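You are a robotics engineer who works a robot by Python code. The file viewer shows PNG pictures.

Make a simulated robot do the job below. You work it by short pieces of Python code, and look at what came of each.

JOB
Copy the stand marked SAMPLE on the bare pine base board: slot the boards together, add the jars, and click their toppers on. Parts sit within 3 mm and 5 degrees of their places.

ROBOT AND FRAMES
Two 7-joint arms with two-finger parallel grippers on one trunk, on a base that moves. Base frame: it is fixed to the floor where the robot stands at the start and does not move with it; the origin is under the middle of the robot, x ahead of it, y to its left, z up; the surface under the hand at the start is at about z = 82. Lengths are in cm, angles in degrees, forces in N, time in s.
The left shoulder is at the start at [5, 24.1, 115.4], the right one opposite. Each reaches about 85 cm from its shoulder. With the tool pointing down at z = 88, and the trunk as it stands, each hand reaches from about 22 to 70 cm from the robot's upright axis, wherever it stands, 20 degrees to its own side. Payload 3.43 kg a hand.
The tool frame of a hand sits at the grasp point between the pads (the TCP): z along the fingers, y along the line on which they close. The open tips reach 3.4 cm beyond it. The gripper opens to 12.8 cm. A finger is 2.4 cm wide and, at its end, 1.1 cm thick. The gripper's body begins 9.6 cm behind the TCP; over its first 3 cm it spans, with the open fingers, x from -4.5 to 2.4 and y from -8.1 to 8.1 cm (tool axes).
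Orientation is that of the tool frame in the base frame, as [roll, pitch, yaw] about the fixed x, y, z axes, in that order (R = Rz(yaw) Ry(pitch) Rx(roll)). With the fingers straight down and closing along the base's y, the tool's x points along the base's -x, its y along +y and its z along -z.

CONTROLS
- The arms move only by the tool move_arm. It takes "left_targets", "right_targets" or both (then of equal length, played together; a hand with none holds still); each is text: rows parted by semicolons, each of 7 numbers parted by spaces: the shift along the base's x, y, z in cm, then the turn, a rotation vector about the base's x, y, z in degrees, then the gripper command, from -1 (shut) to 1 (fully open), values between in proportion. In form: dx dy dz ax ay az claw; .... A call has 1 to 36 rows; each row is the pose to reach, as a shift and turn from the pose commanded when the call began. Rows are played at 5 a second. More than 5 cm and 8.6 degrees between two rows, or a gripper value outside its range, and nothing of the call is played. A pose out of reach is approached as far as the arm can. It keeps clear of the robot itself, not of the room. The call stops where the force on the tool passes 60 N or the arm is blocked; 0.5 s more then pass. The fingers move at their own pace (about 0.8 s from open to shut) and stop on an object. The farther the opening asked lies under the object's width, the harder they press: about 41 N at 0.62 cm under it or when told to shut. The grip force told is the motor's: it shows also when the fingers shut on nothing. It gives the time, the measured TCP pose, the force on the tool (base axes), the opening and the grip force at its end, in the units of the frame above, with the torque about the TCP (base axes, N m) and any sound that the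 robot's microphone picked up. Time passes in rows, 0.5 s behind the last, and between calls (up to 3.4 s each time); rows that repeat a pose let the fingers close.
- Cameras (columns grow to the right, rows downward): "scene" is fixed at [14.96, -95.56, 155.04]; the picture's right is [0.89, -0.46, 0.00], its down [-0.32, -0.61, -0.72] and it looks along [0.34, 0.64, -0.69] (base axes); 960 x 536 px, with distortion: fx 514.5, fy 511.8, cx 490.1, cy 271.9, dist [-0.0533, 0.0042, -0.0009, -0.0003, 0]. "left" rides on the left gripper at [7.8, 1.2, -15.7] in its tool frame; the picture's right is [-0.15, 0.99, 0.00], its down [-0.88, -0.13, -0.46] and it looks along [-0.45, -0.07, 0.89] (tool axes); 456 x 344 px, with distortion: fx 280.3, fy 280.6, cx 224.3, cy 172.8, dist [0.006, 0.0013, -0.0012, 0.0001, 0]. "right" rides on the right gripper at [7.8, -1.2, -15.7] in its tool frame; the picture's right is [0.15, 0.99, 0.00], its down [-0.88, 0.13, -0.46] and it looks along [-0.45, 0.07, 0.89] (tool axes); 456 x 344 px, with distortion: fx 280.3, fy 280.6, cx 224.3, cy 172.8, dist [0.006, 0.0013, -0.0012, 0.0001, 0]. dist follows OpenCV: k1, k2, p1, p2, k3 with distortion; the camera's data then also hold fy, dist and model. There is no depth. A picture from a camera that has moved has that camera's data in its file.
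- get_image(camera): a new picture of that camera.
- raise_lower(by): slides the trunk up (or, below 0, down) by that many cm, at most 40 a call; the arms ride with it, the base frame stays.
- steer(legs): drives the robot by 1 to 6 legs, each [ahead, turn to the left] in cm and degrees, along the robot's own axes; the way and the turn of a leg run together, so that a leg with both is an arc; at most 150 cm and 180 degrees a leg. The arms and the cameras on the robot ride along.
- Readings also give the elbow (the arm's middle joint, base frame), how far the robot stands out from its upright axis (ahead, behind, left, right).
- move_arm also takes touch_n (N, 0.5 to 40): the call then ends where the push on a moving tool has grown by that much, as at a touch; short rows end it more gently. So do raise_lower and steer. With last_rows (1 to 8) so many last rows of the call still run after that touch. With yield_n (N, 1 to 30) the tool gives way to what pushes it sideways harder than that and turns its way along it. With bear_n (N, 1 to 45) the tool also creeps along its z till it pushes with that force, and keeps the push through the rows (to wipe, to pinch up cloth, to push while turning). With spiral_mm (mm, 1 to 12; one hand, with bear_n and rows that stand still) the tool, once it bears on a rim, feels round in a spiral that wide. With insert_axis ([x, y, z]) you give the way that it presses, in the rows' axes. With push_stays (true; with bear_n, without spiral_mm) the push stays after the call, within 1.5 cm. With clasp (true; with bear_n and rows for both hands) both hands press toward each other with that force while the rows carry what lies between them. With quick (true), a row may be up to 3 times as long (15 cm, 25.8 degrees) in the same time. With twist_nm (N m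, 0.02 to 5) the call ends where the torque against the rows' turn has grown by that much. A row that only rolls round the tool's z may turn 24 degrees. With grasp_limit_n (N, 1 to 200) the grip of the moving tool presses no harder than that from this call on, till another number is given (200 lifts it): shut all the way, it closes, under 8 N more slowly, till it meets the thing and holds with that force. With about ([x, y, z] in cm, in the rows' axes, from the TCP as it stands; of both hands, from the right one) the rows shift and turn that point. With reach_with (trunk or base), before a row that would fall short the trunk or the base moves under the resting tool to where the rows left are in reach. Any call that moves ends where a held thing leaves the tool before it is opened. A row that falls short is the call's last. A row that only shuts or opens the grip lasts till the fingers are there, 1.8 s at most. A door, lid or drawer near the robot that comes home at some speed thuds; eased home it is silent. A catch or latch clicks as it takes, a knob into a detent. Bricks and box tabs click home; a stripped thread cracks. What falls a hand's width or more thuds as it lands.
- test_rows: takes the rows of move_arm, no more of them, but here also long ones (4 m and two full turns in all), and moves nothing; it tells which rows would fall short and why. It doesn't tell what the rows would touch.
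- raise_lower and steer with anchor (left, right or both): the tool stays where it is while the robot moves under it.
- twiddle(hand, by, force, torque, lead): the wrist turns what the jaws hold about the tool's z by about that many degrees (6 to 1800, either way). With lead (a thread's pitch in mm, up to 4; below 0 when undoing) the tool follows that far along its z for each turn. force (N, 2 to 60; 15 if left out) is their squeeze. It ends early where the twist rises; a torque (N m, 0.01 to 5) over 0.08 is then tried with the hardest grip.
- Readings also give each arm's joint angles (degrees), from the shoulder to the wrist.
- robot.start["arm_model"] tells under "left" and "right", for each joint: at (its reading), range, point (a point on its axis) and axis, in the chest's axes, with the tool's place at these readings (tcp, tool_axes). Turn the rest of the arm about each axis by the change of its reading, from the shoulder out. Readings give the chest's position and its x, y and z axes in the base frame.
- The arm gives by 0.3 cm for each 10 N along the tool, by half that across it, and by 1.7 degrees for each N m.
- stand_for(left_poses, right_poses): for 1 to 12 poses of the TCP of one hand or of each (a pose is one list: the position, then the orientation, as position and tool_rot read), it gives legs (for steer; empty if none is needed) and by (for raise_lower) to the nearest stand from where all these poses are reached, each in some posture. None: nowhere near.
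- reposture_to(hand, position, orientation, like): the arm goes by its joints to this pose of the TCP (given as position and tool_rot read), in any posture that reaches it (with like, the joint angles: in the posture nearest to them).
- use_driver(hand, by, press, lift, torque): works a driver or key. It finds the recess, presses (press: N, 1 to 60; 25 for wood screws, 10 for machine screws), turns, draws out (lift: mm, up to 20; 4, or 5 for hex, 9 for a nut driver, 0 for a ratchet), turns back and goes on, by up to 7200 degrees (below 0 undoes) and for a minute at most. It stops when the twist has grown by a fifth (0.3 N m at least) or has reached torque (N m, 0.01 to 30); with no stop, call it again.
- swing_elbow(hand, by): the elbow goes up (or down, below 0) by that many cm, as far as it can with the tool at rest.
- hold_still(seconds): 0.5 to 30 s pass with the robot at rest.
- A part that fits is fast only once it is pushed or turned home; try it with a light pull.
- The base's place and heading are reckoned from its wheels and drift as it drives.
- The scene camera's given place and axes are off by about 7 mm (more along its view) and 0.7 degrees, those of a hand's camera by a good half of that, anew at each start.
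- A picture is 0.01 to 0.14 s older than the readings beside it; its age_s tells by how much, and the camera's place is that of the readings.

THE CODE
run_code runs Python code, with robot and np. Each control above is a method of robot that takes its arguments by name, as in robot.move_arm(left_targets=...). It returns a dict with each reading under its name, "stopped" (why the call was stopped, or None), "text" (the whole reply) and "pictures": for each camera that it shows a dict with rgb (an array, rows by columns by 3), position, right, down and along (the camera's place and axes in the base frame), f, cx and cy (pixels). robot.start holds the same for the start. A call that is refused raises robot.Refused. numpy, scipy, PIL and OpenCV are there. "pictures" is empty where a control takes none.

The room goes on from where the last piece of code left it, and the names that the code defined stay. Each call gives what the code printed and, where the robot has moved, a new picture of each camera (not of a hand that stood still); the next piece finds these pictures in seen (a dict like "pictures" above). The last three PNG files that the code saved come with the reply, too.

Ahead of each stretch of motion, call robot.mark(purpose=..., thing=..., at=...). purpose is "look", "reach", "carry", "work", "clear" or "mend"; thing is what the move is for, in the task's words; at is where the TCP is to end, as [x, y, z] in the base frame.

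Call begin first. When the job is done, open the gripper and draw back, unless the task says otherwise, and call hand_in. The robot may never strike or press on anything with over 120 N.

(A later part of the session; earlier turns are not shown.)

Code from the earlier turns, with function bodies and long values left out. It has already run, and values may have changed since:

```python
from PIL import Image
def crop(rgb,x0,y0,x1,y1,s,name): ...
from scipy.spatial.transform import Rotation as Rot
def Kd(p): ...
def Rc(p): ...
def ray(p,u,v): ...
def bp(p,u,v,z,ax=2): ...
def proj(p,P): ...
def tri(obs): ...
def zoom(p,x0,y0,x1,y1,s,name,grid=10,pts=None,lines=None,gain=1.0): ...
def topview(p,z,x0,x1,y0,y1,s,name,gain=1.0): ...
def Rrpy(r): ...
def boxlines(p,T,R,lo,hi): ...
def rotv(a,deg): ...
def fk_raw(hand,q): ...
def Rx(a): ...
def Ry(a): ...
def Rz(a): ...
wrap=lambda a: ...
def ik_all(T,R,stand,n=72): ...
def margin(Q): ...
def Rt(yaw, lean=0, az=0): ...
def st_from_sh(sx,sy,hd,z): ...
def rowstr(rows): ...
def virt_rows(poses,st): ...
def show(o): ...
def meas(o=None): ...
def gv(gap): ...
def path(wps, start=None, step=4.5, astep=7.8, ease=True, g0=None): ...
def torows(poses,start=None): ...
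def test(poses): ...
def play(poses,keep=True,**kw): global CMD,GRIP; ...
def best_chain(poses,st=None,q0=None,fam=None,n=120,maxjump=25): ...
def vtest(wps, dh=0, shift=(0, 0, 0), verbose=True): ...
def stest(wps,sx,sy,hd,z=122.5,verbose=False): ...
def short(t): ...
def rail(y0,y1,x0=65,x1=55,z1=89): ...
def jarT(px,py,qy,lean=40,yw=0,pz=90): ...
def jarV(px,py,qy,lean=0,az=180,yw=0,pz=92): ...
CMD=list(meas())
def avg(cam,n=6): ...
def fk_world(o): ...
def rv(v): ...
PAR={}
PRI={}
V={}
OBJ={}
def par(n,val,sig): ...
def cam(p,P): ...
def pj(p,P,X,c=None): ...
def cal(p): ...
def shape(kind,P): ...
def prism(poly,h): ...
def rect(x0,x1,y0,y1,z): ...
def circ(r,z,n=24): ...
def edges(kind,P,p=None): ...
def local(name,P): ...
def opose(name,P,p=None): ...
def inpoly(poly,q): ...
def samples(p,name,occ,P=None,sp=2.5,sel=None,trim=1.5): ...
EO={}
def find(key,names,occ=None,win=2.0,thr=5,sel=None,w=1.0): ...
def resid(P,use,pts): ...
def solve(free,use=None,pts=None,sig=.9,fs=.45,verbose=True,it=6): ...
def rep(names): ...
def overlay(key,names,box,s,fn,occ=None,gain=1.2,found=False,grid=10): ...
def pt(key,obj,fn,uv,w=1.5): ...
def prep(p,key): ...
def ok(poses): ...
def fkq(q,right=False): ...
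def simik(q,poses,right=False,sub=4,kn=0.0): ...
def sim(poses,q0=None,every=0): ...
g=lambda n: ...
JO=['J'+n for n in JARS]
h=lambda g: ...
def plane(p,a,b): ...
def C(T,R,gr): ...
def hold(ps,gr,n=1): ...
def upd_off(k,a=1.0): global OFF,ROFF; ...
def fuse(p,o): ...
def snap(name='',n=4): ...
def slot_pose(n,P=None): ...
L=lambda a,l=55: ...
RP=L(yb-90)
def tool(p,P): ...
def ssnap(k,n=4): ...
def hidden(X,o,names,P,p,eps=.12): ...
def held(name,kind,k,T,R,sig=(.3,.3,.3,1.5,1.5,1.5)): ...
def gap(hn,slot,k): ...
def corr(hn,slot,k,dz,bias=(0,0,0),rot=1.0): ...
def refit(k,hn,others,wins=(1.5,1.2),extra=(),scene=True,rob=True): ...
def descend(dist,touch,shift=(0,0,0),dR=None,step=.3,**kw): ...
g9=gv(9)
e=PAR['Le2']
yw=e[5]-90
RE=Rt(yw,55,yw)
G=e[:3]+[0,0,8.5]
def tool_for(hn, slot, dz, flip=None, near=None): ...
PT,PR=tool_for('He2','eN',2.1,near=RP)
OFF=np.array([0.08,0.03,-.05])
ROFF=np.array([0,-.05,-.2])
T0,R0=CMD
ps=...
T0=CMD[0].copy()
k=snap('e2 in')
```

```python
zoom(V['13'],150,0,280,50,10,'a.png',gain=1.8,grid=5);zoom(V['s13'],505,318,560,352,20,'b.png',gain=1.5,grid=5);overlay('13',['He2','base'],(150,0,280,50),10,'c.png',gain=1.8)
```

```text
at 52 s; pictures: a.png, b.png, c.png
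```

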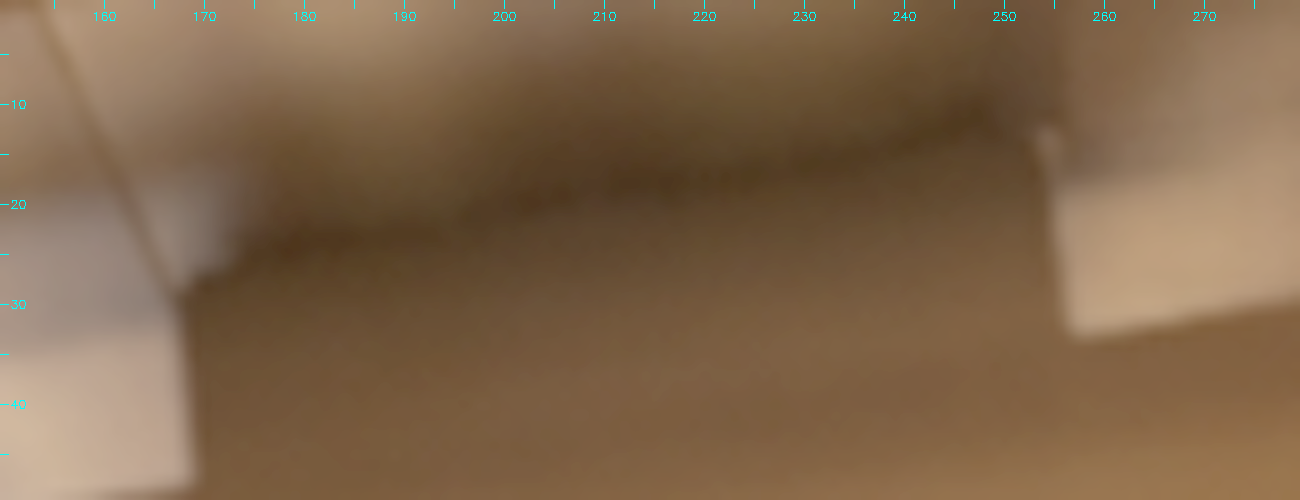

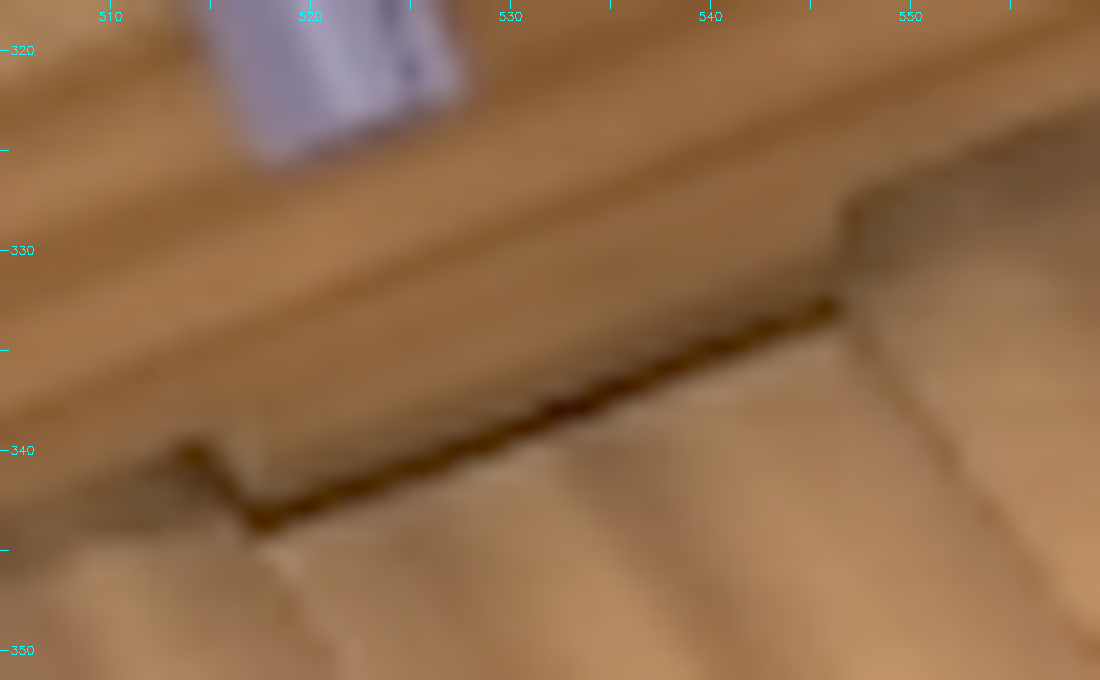

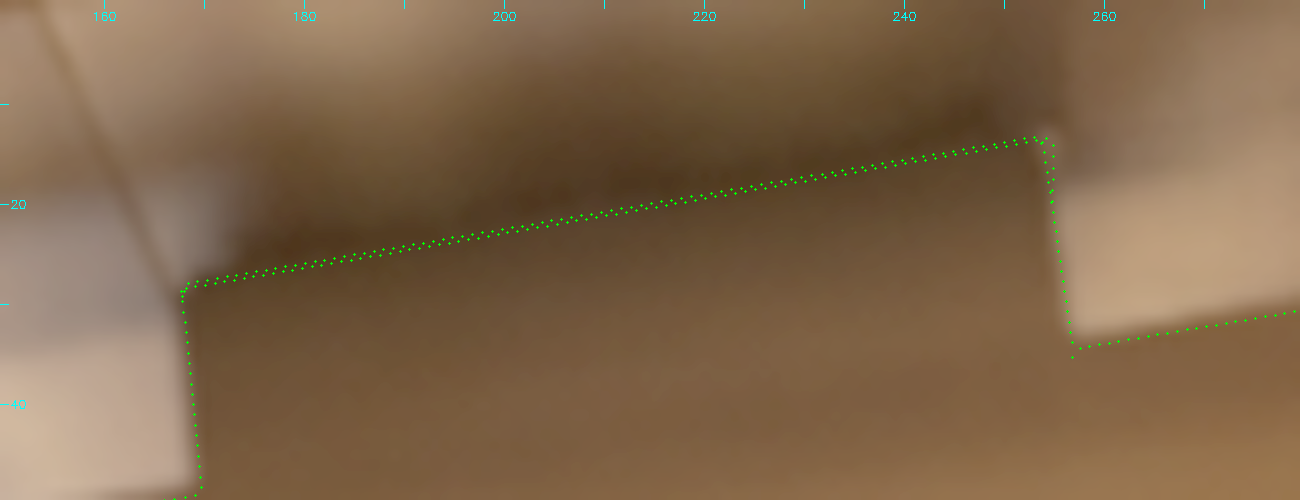

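```python
def reheld(old,new,k,sig=(.1,.15,.15,1.5,.4,.4)):
    held(new,OBJ[old]['kind'],k,*opose(old,PAR,V[k]),sig=sig)
    for u in [u for u in EO if u[1]==old and u[0] in(k,'s'+k)]: EO.pop(u)
reheld('He2','He2b','13');sk=refit('13','He2b',['base','eF'],wins=(2.5,1.5,1.2));T,R,Ts,Rs=gap('He2b','eN','13');print('tab tip',(T-R[:,2]*g('td')-Ts).round(3)) if callable(g) else print('tab tip',(T-R[:,2]*PAR['td'][0]-Ts).round(3))
overlay('13',['He2b','base'],(60,0,400,240),4,'c.png',gain=1.8)
```

```text
n 995 median|r| 0.178
p13 [ 0.066  0.013  0.015  0.011 -0.016  0.007] ± [0.02 0.02 0.02 0.06 0.05 0.05]
He2b [-0.019  0.153  0.009  0.848  0.14  -0.004] ± [0.01 0.01 0.01 0.16 0.05 0.1 ]
held-slot [-0.036  0.175  1.532] rot [ 0.79  0.11 -0.09]
tab tip [-0.039  0.197 -0.005]
at 52 s; pictures: c.png
```

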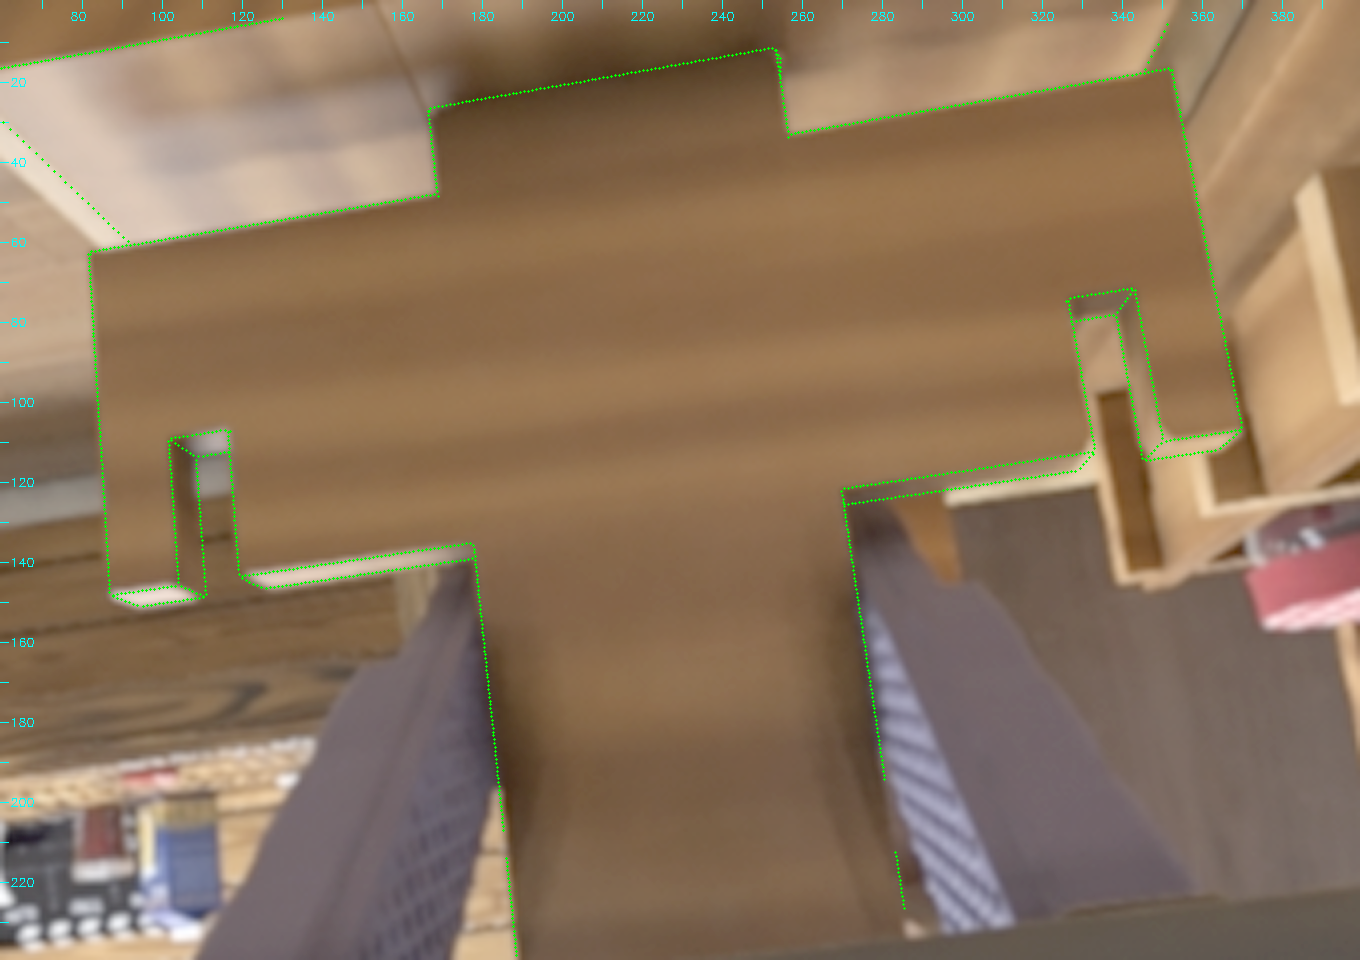

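```python
robot.mark(purpose='mend',thing='second end board: tab onto the near mortise',at=(PT-[0,0,2.1]).tolist())
Tc,Rc_,_=corr('He2b','eN','13',1.535)
ps=[(Tc+[0,.08,.1],Rc_,-1),(Tc+[0,.06,-.1],Rc_,-1),(Tc+[0,0,-.18],Rc_,-1),(Tc+[0,-.06,-.22],Rc_,-1),(Tc+[0,-.12,-.26],Rc_,-1),(Tc+[0,-.08,-.5],Rc_,-1)]+[(Tc+[0,-.03,-z],Rc_,-1) for z in(.85,1.2,1.55,1.9,2.2)]
o=play(ps,touch_n=10);k=snap('e2 second try');PRI['p'+k]=(np.zeros(6),np.array([.06]*3+[.06]*3))
reheld('He2b','He2c',k);sk=refit(k,'He2c',['base','eF'],wins=(2.5,1.5,1.2));T,R,Ts,Rs=gap('He2c','eN',k)
```

```text
held-slot [-0.036  0.175  1.532] rot [ 0.79  0.11 -0.09]
t: 53.7 | stopped: stopped in row 8 (left hand): the force on the tool changed by as much as was asked; the commanded pose now lies on the row's line, as far along as the tool got | position: [49.07, -46.87, 93.68] | tool_rot: [179.9, 55.9, 88.3] | ft_force: [-0.4, -0.7, -0.2] | moment: [-0.04, 0.05, 0.0] | finger_gap: 5.78 | finger_force: 40.6 | joint angles: [73.0, 69.1, -104.7, 126.2, 44.1, -15.2, 24.9] | elbow: [51.9, 0.46, 118.1] | robot x, y, heading: [7.49, -31.48, -36.2] | chest position: [7.14, -31.74, 122.25]
   left joints allow a turn about the tool's z of : [290.0, -220.0]
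   stopped in row 8 (left hand) : the force on the tool changed by as much as was asked; the commanded pose now lies on the row's line, as far along as the tool got
   meas-target [0.14 0.05 2.25] [-0.01  0.07 -0.11]
pic 14 e2 second try est-cmd [-0.03 -0.03 -0.03] [ 0.11 -0.01 -0.01]
n 962 median|r| 0.186
p14 [ 0.027  0.053  0.011  0.012 -0.006 -0.004] ± [0.02 0.02 0.02 0.06 0.05 0.06]
He2c [-0.002  0.098  0.007  0.565  0.024 -0.033] ± [0.01 0.01 0.01 0.16 0.05 0.1 ]
held-slot [0.044 0.103 1.528] rot [ 0.61  0.02 -0.1 ]
at 54 s; pictures: scene
```

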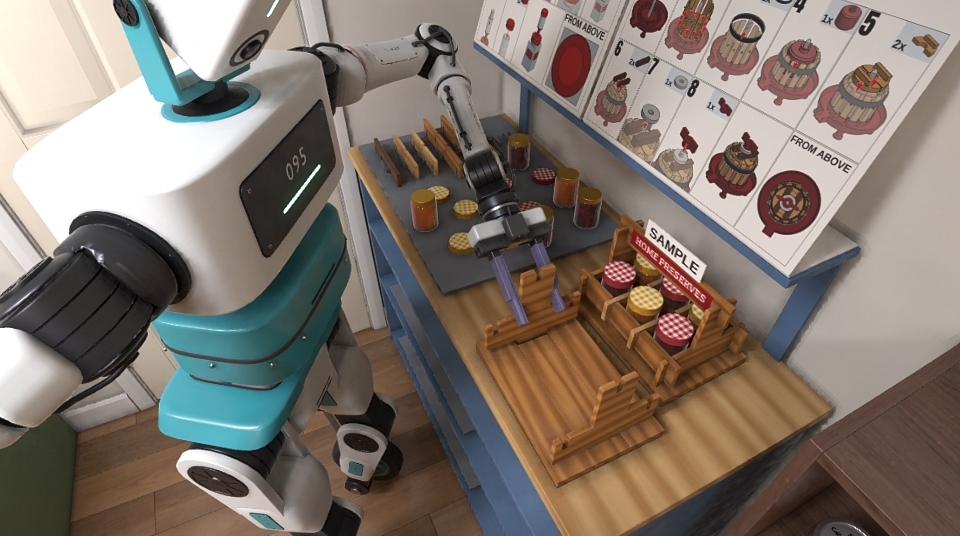

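```python
Tc,Rc_,_=corr('He2c','eN','14',1.535+.25,bias=(0,-.02,0))
o=play([(CMD[0]+[0,0,.25],CMD[1],-1),(Tc,Rc_,-1)]);k=snap('e2 lined up');PRI['p'+k]=(np.zeros(6),np.array([.06]*3+[.06]*3))
reheld('He2c','He2d',k);sk=refit(k,'He2d',['base','eF'],wins=(2.5,1.5,1.2));T,R,Ts,Rs=gap('He2d','eN',k)
zoom(V[k],150,0,280,50,10,'a.png',gain=1.8,grid=5);zoom(V[sk],505,318,560,352,20,'b.png',gain=1.5,grid=5);overlay(k,['He2d','base'],(150,0,280,50),10,'c.png',gain=1.8)
```

```text
held-slot [0.044 0.103 1.528] rot [ 0.61  0.02 -0.1 ]
t: 54.5 | stopped: None | position: [48.98, -46.84, 94.04] | tool_rot: [-179.5, 56.0, 89.1] | ft_force: [0.2, 0.6, -1.0] | moment: [0.0, 0.02, 0.02] | finger_gap: 5.78 | finger_force: 40.7 | joint angles: [72.1, 69.4, -103.4, 126.9, 42.9, -15.8, 26.5] | elbow: [51.86, 0.81, 118.1] | robot x, y, heading: [7.49, -31.47, -36.2] | chest position: [7.16, -31.75, 122.26]
   left joints allow a turn about the tool's z of : [290.0, -220.0]
   meas-target [-0.04  0.06  0.1 ] [0.51 0.36 0.2 ]
pic 15 e2 lined up est-cmd [-0.08  0.03  0.08] [0.49 0.36 0.35]
n 1014 median|r| 0.166
p15 [ 0.042  0.025 -0.022  0.015 -0.021  0.007] ± [0.02 0.02 0.02 0.06 0.05 0.05]
He2d [ 0.     0.002 -0.     0.036 -0.02   0.036] ± [0.01 0.01 0.01 0.15 0.05 0.1 ]
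held-slot [-0.083  0.069  1.864] rot [0.42 0.33 0.41]
at 55 s; pictures: scene, left, a.png, b.png, c.png
```

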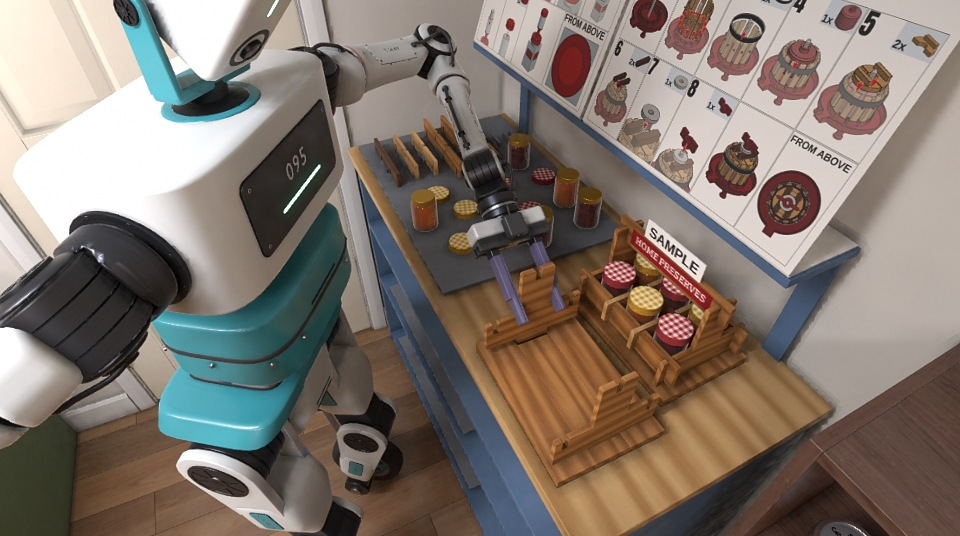

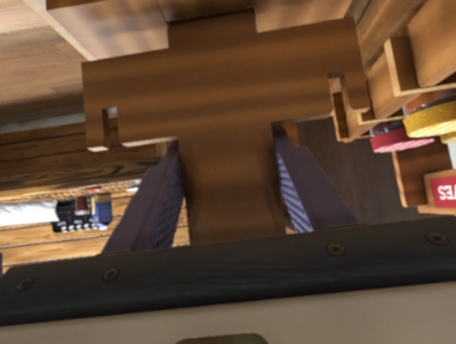

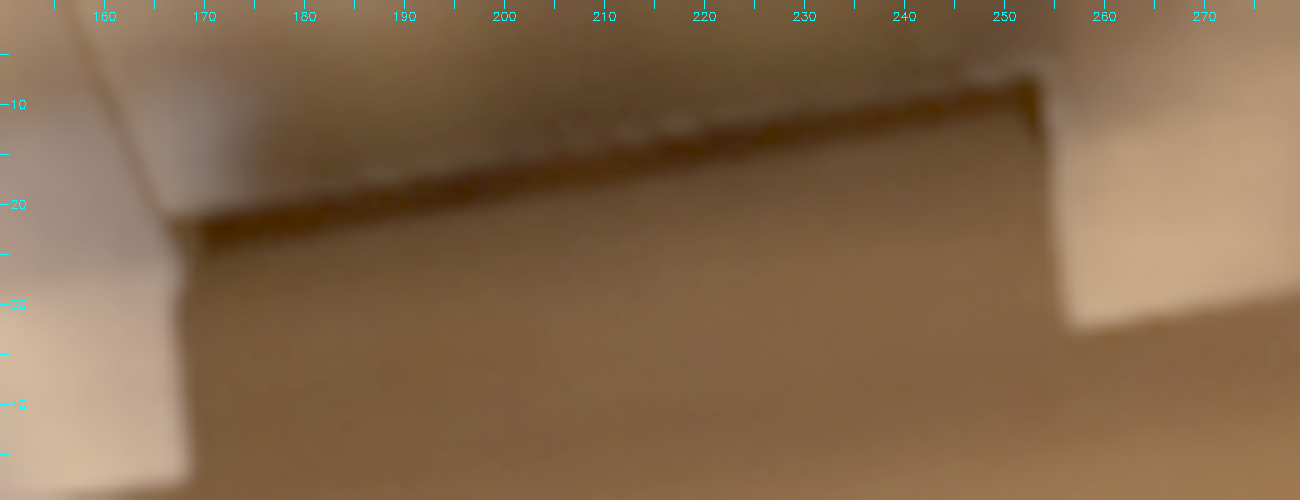

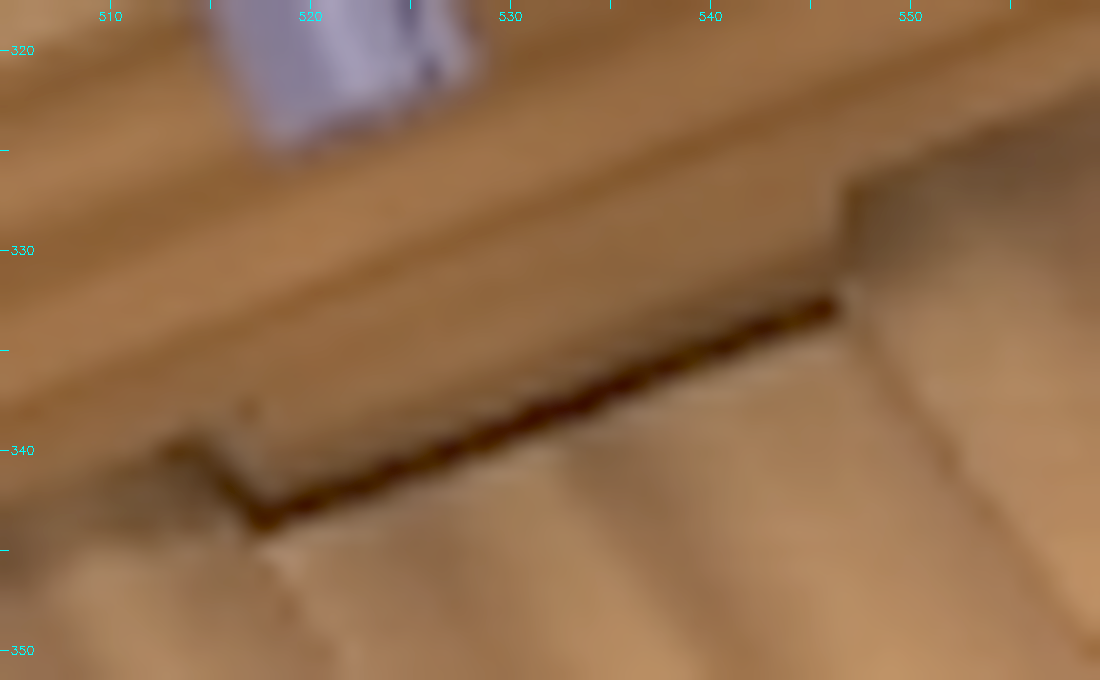

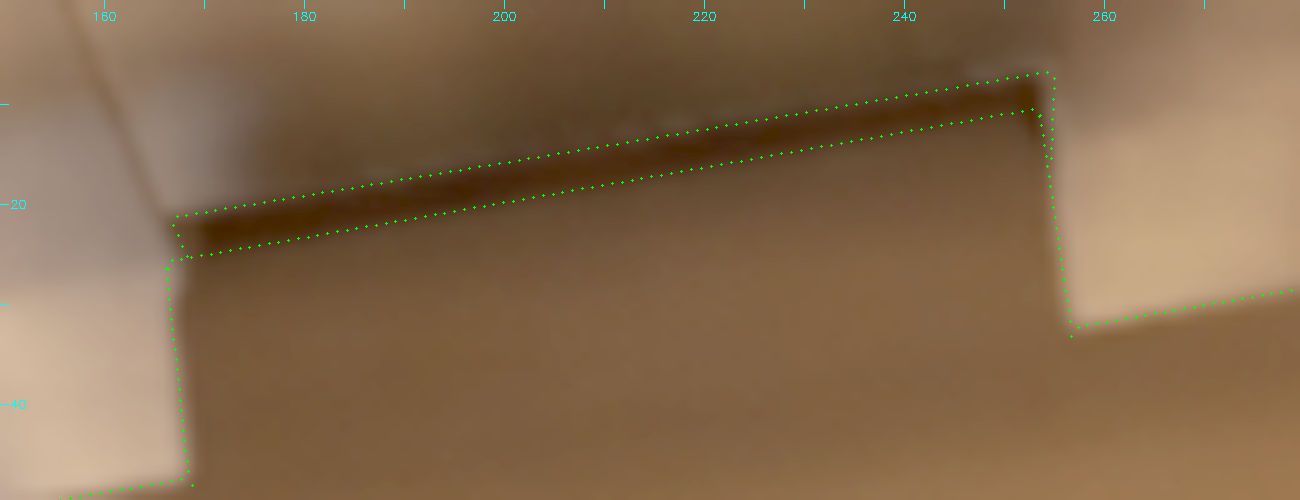

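```python
T,R,Ts,Rs=gap('He2d','eN','15')
dR=Rz(-.35);ps=[(CMD[0]+[.08,-.10,-.15],dR@CMD[1],-1)]
o=play(ps);k=snap('e2 lined up 2');PRI['p'+k]=(np.zeros(6),np.array([.06]*3+[.06]*3))
sk=refit(k,'He2d',['base','eF'],wins=(2.5,1.5,1.2));T,R,Ts,Rs=gap('He2d','eN',k);print('tip',(T-R[:,2]*PAR['td'][0]-Ts).round(3))
zoom(V[k],150,0,280,50,10,'a.png',gain=1.8,grid=5);zoom(V[sk],505,318,560,352,20,'b.png',gain=1.5,grid=5)
```

```text
held-slot [-0.083  0.069  1.864] rot [0.42 0.33 0.41]
t: 55.1 | stopped: None | position: [49.22, -47.03, 93.86] | tool_rot: [-179.6, 56.1, 88.6] | ft_force: [-0.3, 0.0, -1.1] | moment: [-0.02, 0.03, 0.05] | finger_gap: 5.78 | finger_force: 40.2 | joint angles: [73.4, 69.1, -104.8, 126.2, 44.7, -14.9, 24.7] | elbow: [52.06, 0.3, 117.92] | robot x, y, heading: [7.49, -31.47, -36.2] | chest position: [7.17, -31.75, 122.26]
   left joints allow a turn about the tool's z of : [290.0, -220.0]
   meas-target [ 0.12 -0.03  0.07] [0.41 0.3  0.14]
pic 16 e2 lined up 2 est-cmd [0.03 0.02 0.1 ] [0.43 0.28 0.19]
n 1586 median|r| 0.156
p16 [-0.007  0.051 -0.007  0.014 -0.004  0.005] ± [0.02 0.02 0.02 0.06 0.05 0.05]
He2d [ 0.     0.001 -0.     0.021 -0.013  0.028] ± [0.   0.01 0.01 0.1  0.04 0.07]
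held-slot [ 0.067 -0.025  1.744] rot [ 0.35  0.27 -0.11]
tip [ 0.06  -0.015  0.207]
at 55 s; pictures: scene, a.png, b.png
```

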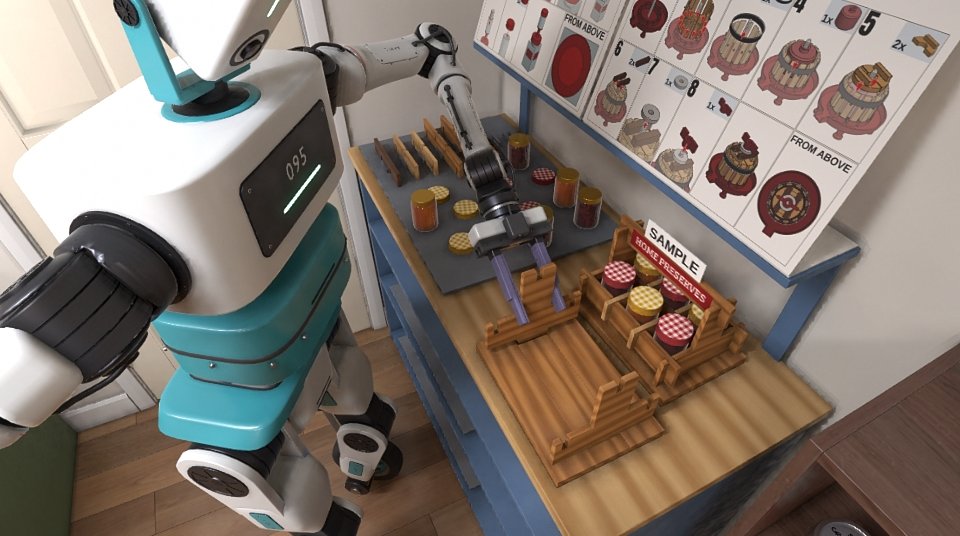

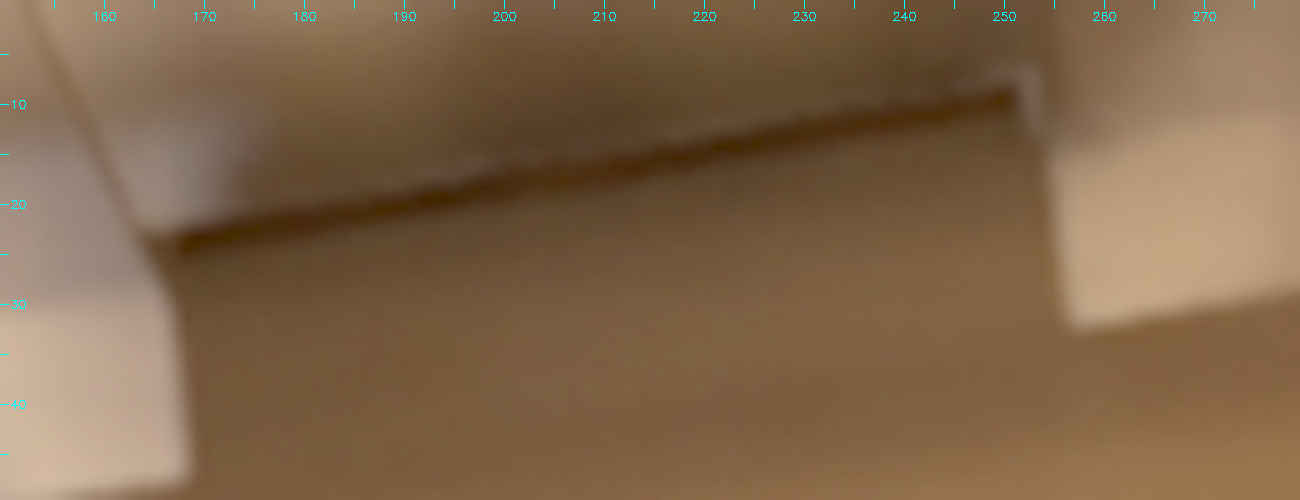

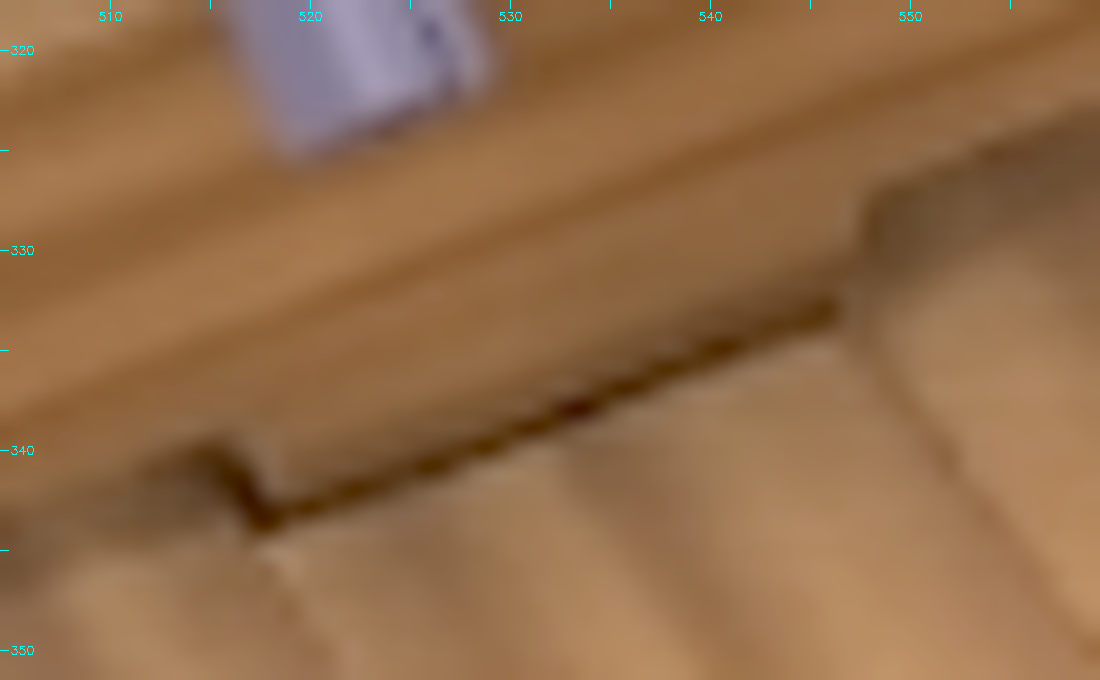

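```python
robot.mark(purpose='work',thing='second end board: tab into the near mortise',at=(PT-[0,0,2.1]).tolist())
T0,R0=CMD;z0=last['left_position'][2]
ps=[(T0+[-.02,-.03,-z],R0,-1) for z in(.15,.3,.45,.7,1.05,1.4,1.75,2.05,2.3)]
o=play(ps,touch_n=7);print('sank',z0-o['left_position'][2]);k=snap('e2 third');PRI['p'+k]=(np.zeros(6),np.array([.06]*3+[.06]*3))
reheld('He2d','He2e',k);sk=refit(k,'He2e',['base','eF'],wins=(2.5,1.5,1.2));T,R,Ts,Rs=gap('He2e','eN',k)
```

```text
t: 56.4 | stopped: stopped in row 4 (left hand): the force on the tool changed by as much as was asked; the commanded pose now lies on the row's line, as far along as the tool got | position: [49.0, -47.15, 93.63] | tool_rot: [-180.0, 56.4, 88.3] | ft_force: [0.1, 0.3, 1.0] | moment: [-0.02, -0.02, 0.0] | finger_gap: 5.78 | finger_force: 40.2 | joint angles: [71.8, 68.9, -103.6, 126.0, 43.0, -14.9, 25.7] | elbow: [51.95, 0.58, 117.67] | robot x, y, heading: [7.49, -31.47, -36.2] | chest position: [7.15, -31.73, 122.26]
   left joints allow a turn about the tool's z of : [290.0, -220.0]
   stopped in row 4 (left hand) : the force on the tool changed by as much as was asked; the commanded pose now lies on the row's line, as far along as the tool got
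   meas-target [-0.08 -0.12  2.14] [0.11 0.09 0.17]
sank 0.23000000000000398
pic 17 e2 third est-cmd [-0.    0.07  0.02] [0.06 0.01 0.04]
n 1002 median|r| 0.181
p17 [ 0.054  0.082  0.031  0.021 -0.029 -0.001] ± [0.02 0.02 0.02 0.06 0.05 0.05]
He2e [-0.002  0.012  0.002  0.123  0.001  0.032] ± [0.01 0.01 0.01 0.16 0.05 0.1 ]
held-slot [ 0.019 -0.109  1.553] rot [ 0.22  0.06 -0.06]
at 56 s; pictures: scene
```

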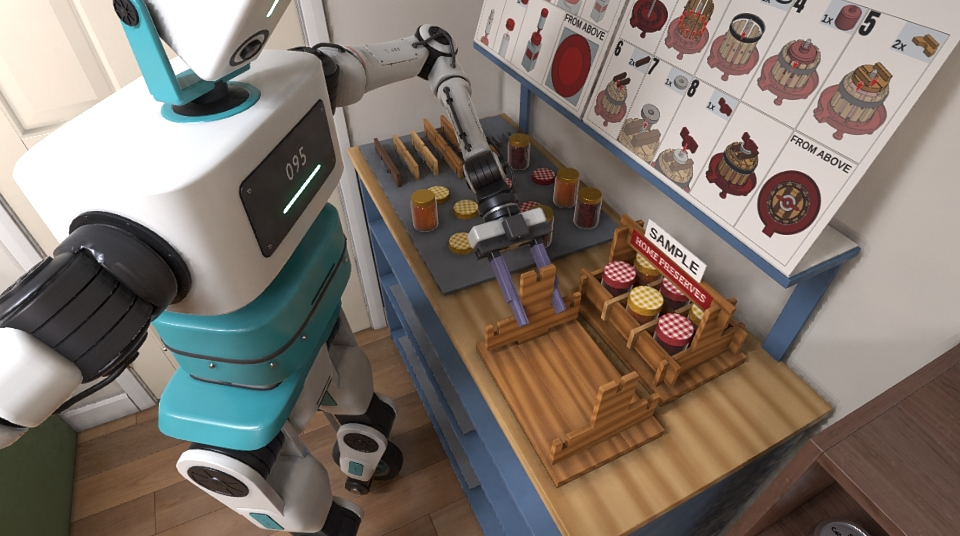

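```python
T0,R0=CMD;z0=last['left_position'][2]
ps=[(T0+[0,y,z],R0,-1) for y,z in[(.04,-.04),(.08,-.06),(.12,-.08),(.16,-.10),(.20,-.12),(.22,-.16),(.17,-.35),(.13,-.7),(.12,-1.1),(.12,-1.5),(.12,-1.85),(.12,-2.1)]]
o=play(ps,touch_n=8);print('sank',z0-o['left_position'][2]);k=snap('e2 fourth');PRI['p'+k]=(np.zeros(6),np.array([.06]*3+[.06]*3))
reheld('He2e','He2f',k);sk=refit(k,'He2f',['base','eF'],wins=(2.5,1.5,1.2));T,R,Ts,Rs=gap('He2f','eN',k)
```

```text
t: 58.7 | stopped: stopped in row 9 (left hand): the force on the tool changed by as much as was asked; the commanded pose now lies on the row's line, as far along as the tool got | position: [48.93, -46.96, 93.63] | tool_rot: [179.9, 56.6, 88.2] | ft_force: [0.6, -0.4, 1.6] | moment: [0.03, 0.0, -0.01] | finger_gap: 5.78 | finger_force: 39.6 | joint angles: [71.1, 69.3, -103.2, 126.2, 42.4, -14.5, 25.8] | elbow: [52.06, 0.57, 117.57] | robot x, y, heading: [7.49, -31.47, -36.2] | chest position: [7.15, -31.74, 122.26]
   left joints allow a turn about the tool's z of : [290.0, -220.0]
   stopped in row 9 (left hand) : the force on the tool changed by as much as was asked; the commanded pose now lies on the row's line, as far along as the tool got
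   meas-target [-0.07  0.07  2.1 ] [-0.2  -0.05 -0.02]
sank 0.0
pic 18 e2 fourth est-cmd [-0.01  0.02 -0.01] [ 0.02 -0.01  0.09]
n 1020 median|r| 0.175
p18 [ 0.086  0.042  0.061  0.009 -0.033 -0.003] ± [0.02 0.02 0.02 0.06 0.05 0.06]
He2f [ 0.001 -0.004 -0.002 -0.039 -0.001 -0.004] ± [0.01 0.01 0.01 0.15 0.05 0.1 ]
held-slot [-0.018 -0.049  1.55 ] rot [-0.08 -0.01 -0.04]
at 59 s; pictures: scene
```

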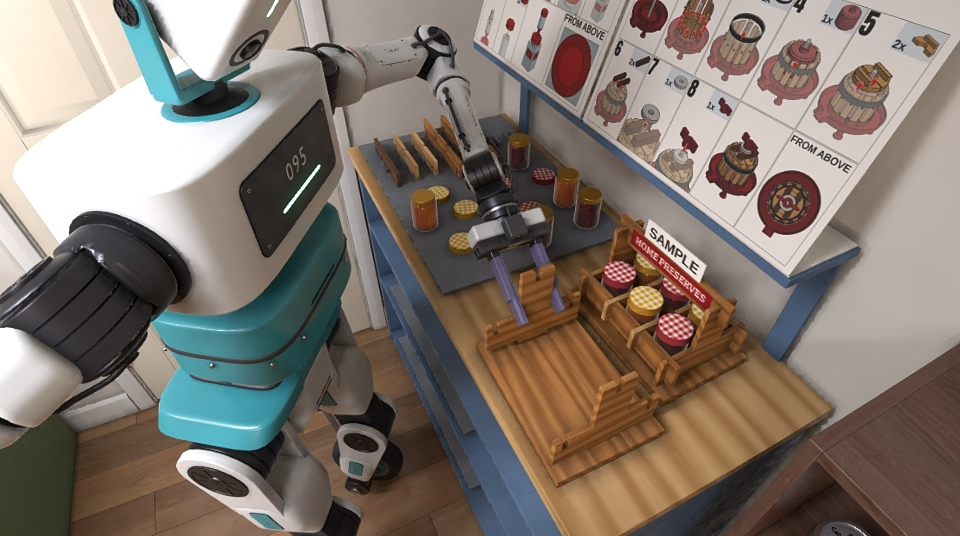

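```python
def stack(items,fn):
    ims=[]
    for p,box,s,gn in items:
        zoom(p,*box,s,'tmp.png',gain=gn,grid=5);ims.append(np.array(Image.open('tmp.png')))
    W=max(i.shape[1] for i in ims);Image.fromarray(np.vstack([np.pad(i,((0,4),(0,W-i.shape[1]),(0,0))) for i in ims])).save(fn)
stack([(V[k],(150,0,280,38),10,2.0) for k in('14','17','18')],'a.png');stack([(V['s'+k],(505,326,560,350),20,1.5) for k in('14','17','18')],'b.png')
zoom(V['5'],150,0,280,40,10,'c.png',gain=2.2,grid=5)
```

```text
at 59 s; pictures: tmp.png, b.png, c.png
```

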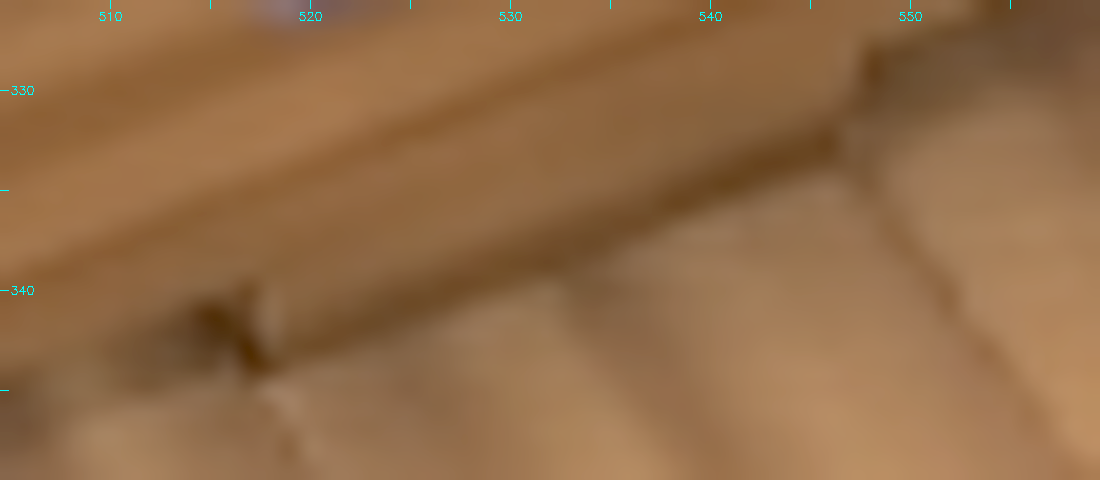

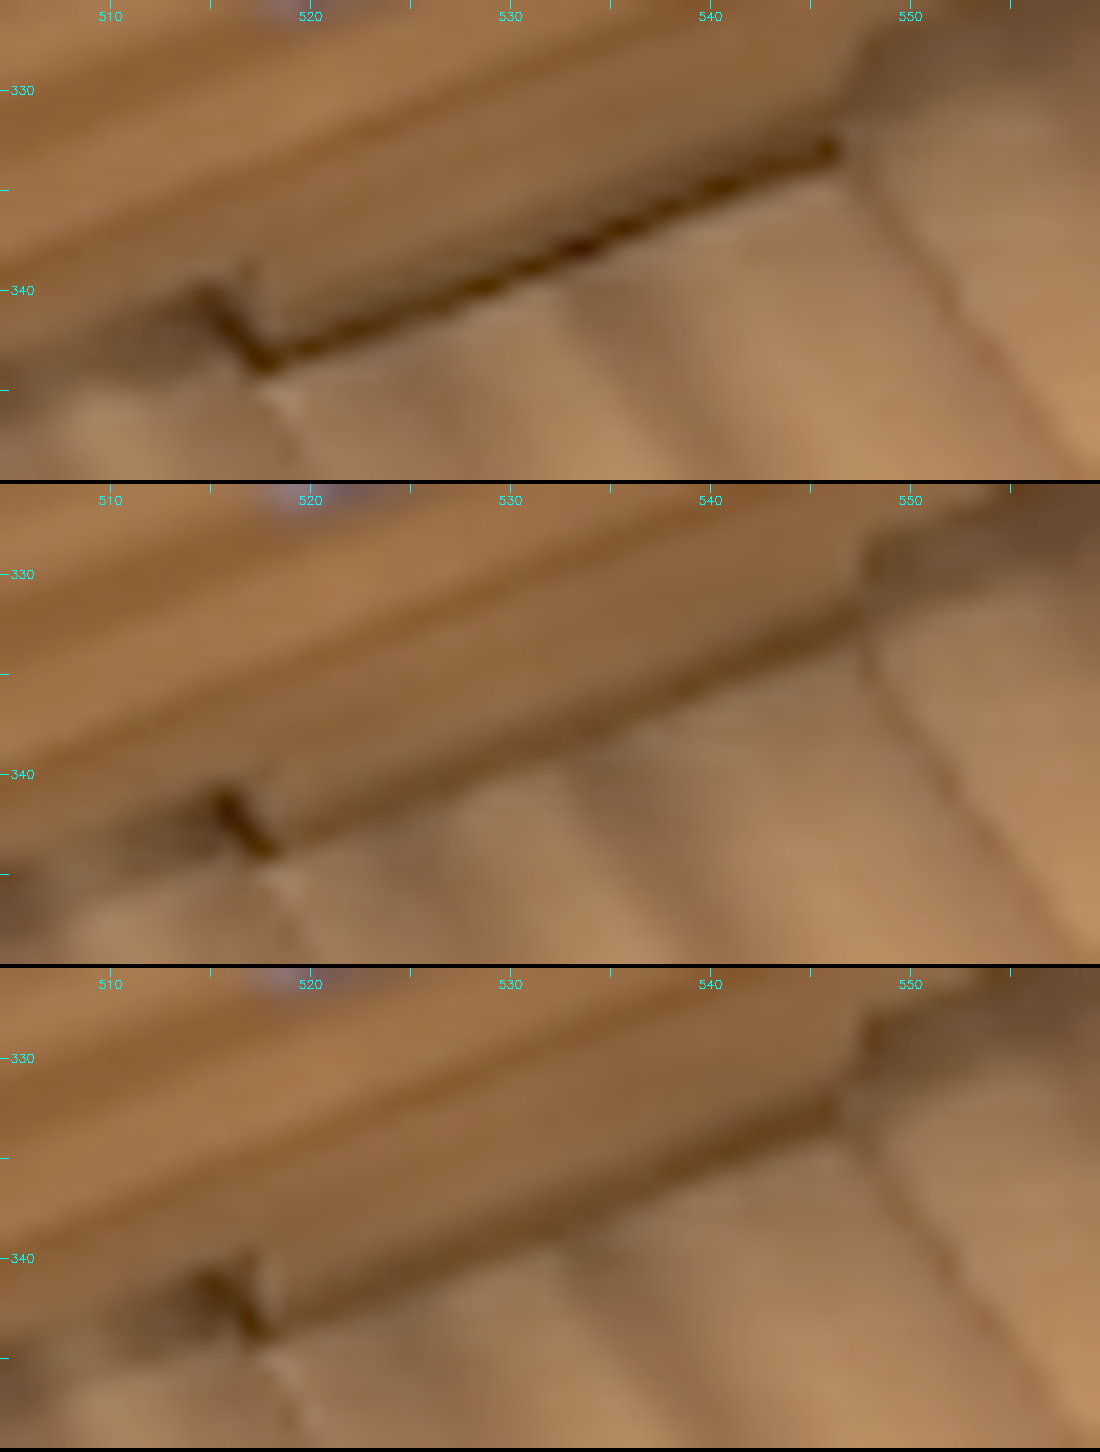

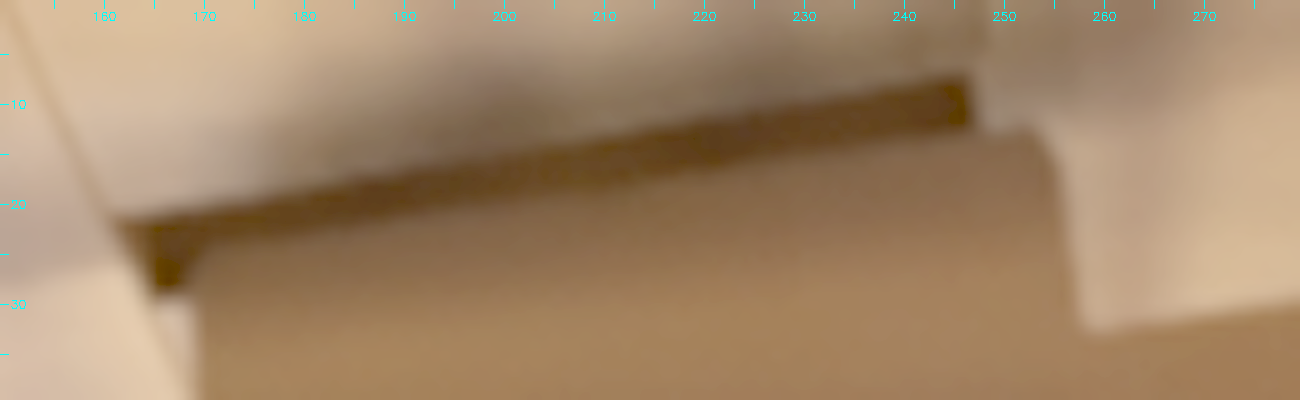

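View /workdir/runs/start0/a.png

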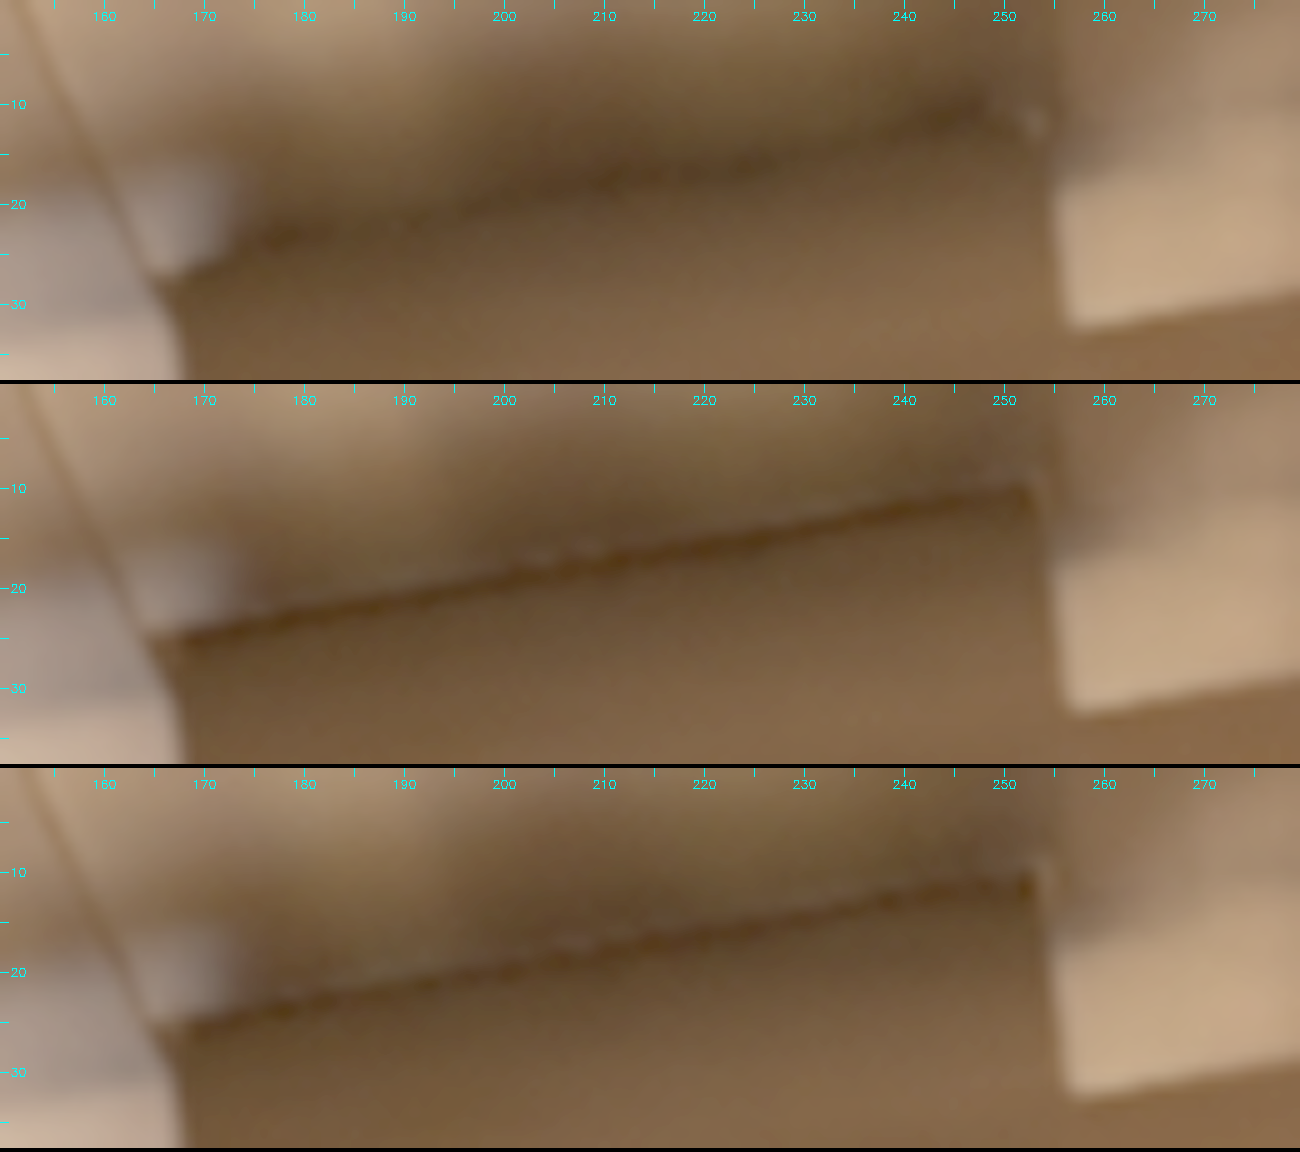

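```python
T0,R0=CMD;z0=last['left_position'][2]
ps=[(T0+[0,y,z],R0,-1) for y,z in[(.07,0),(.14,0),(.21,0),(.27,0),(.33,0),(.33,-.1),(.22,-.35),(.14,-.7),(.10,-1.1),(.09,-1.5),(.09,-1.85),(.09,-2.1)]]
o=play(ps,touch_n=8);print('sank',z0-o['left_position'][2]);k=snap('e2 fifth');PRI['p'+k]=(np.zeros(6),np.array([.06]*3+[.06]*3))
reheld('He2f','He2g',k);sk=refit(k,'He2g',['base','eF'],wins=(2.5,1.5,1.2));T,R,Ts,Rs=gap('He2g','eN',k)
```

```text
t: 61.7 | stopped: stopped in row 12 (left hand): the force on the tool changed by as much as was asked; the commanded pose now lies on the row's line, as far along as the tool got | position: [49.08, -46.79, 92.06] | tool_rot: [180.0, 56.4, 88.3] | ft_force: [0.0, -0.1, 1.2] | moment: [0.01, -0.04, -0.03] | finger_gap: 5.78 | finger_force: 40.7 | joint angles: [68.2, 68.4, -102.4, 124.4, 40.3, -13.4, 26.1] | elbow: [51.74, 0.39, 116.91] | robot x, y, heading: [7.49, -31.47, -36.2] | chest position: [7.15, -31.74, 122.26]
   left joints allow a turn about the tool's z of : [290.0, -220.0]
   stopped in row 12 (left hand) : the force on the tool changed by as much as was asked; the commanded pose now lies on the row's line, as far along as the tool got
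   meas-target [0.15 0.08 0.53] [0.2  0.05 0.02]
sank 1.5699999999999932
pic 19 e2 fifth est-cmd [-0.05 -0.02  0.05] [ 0.06 -0.01 -0.06]
n 935 median|r| 0.226
p19 [ 0.018 -0.03   0.094 -0.017  0.021  0.038] ± [0.02 0.02 0.02 0.06 0.05 0.05]
He2g [ 0.003 -0.022 -0.005 -0.198  0.006 -0.087] ± [0.01 0.02 0.01 0.21 0.05 0.13]
held-slot [0.016 0.012 0.062] rot [-0.06  0.1  -0.21]
at 62 s; pictures: scene, left
```

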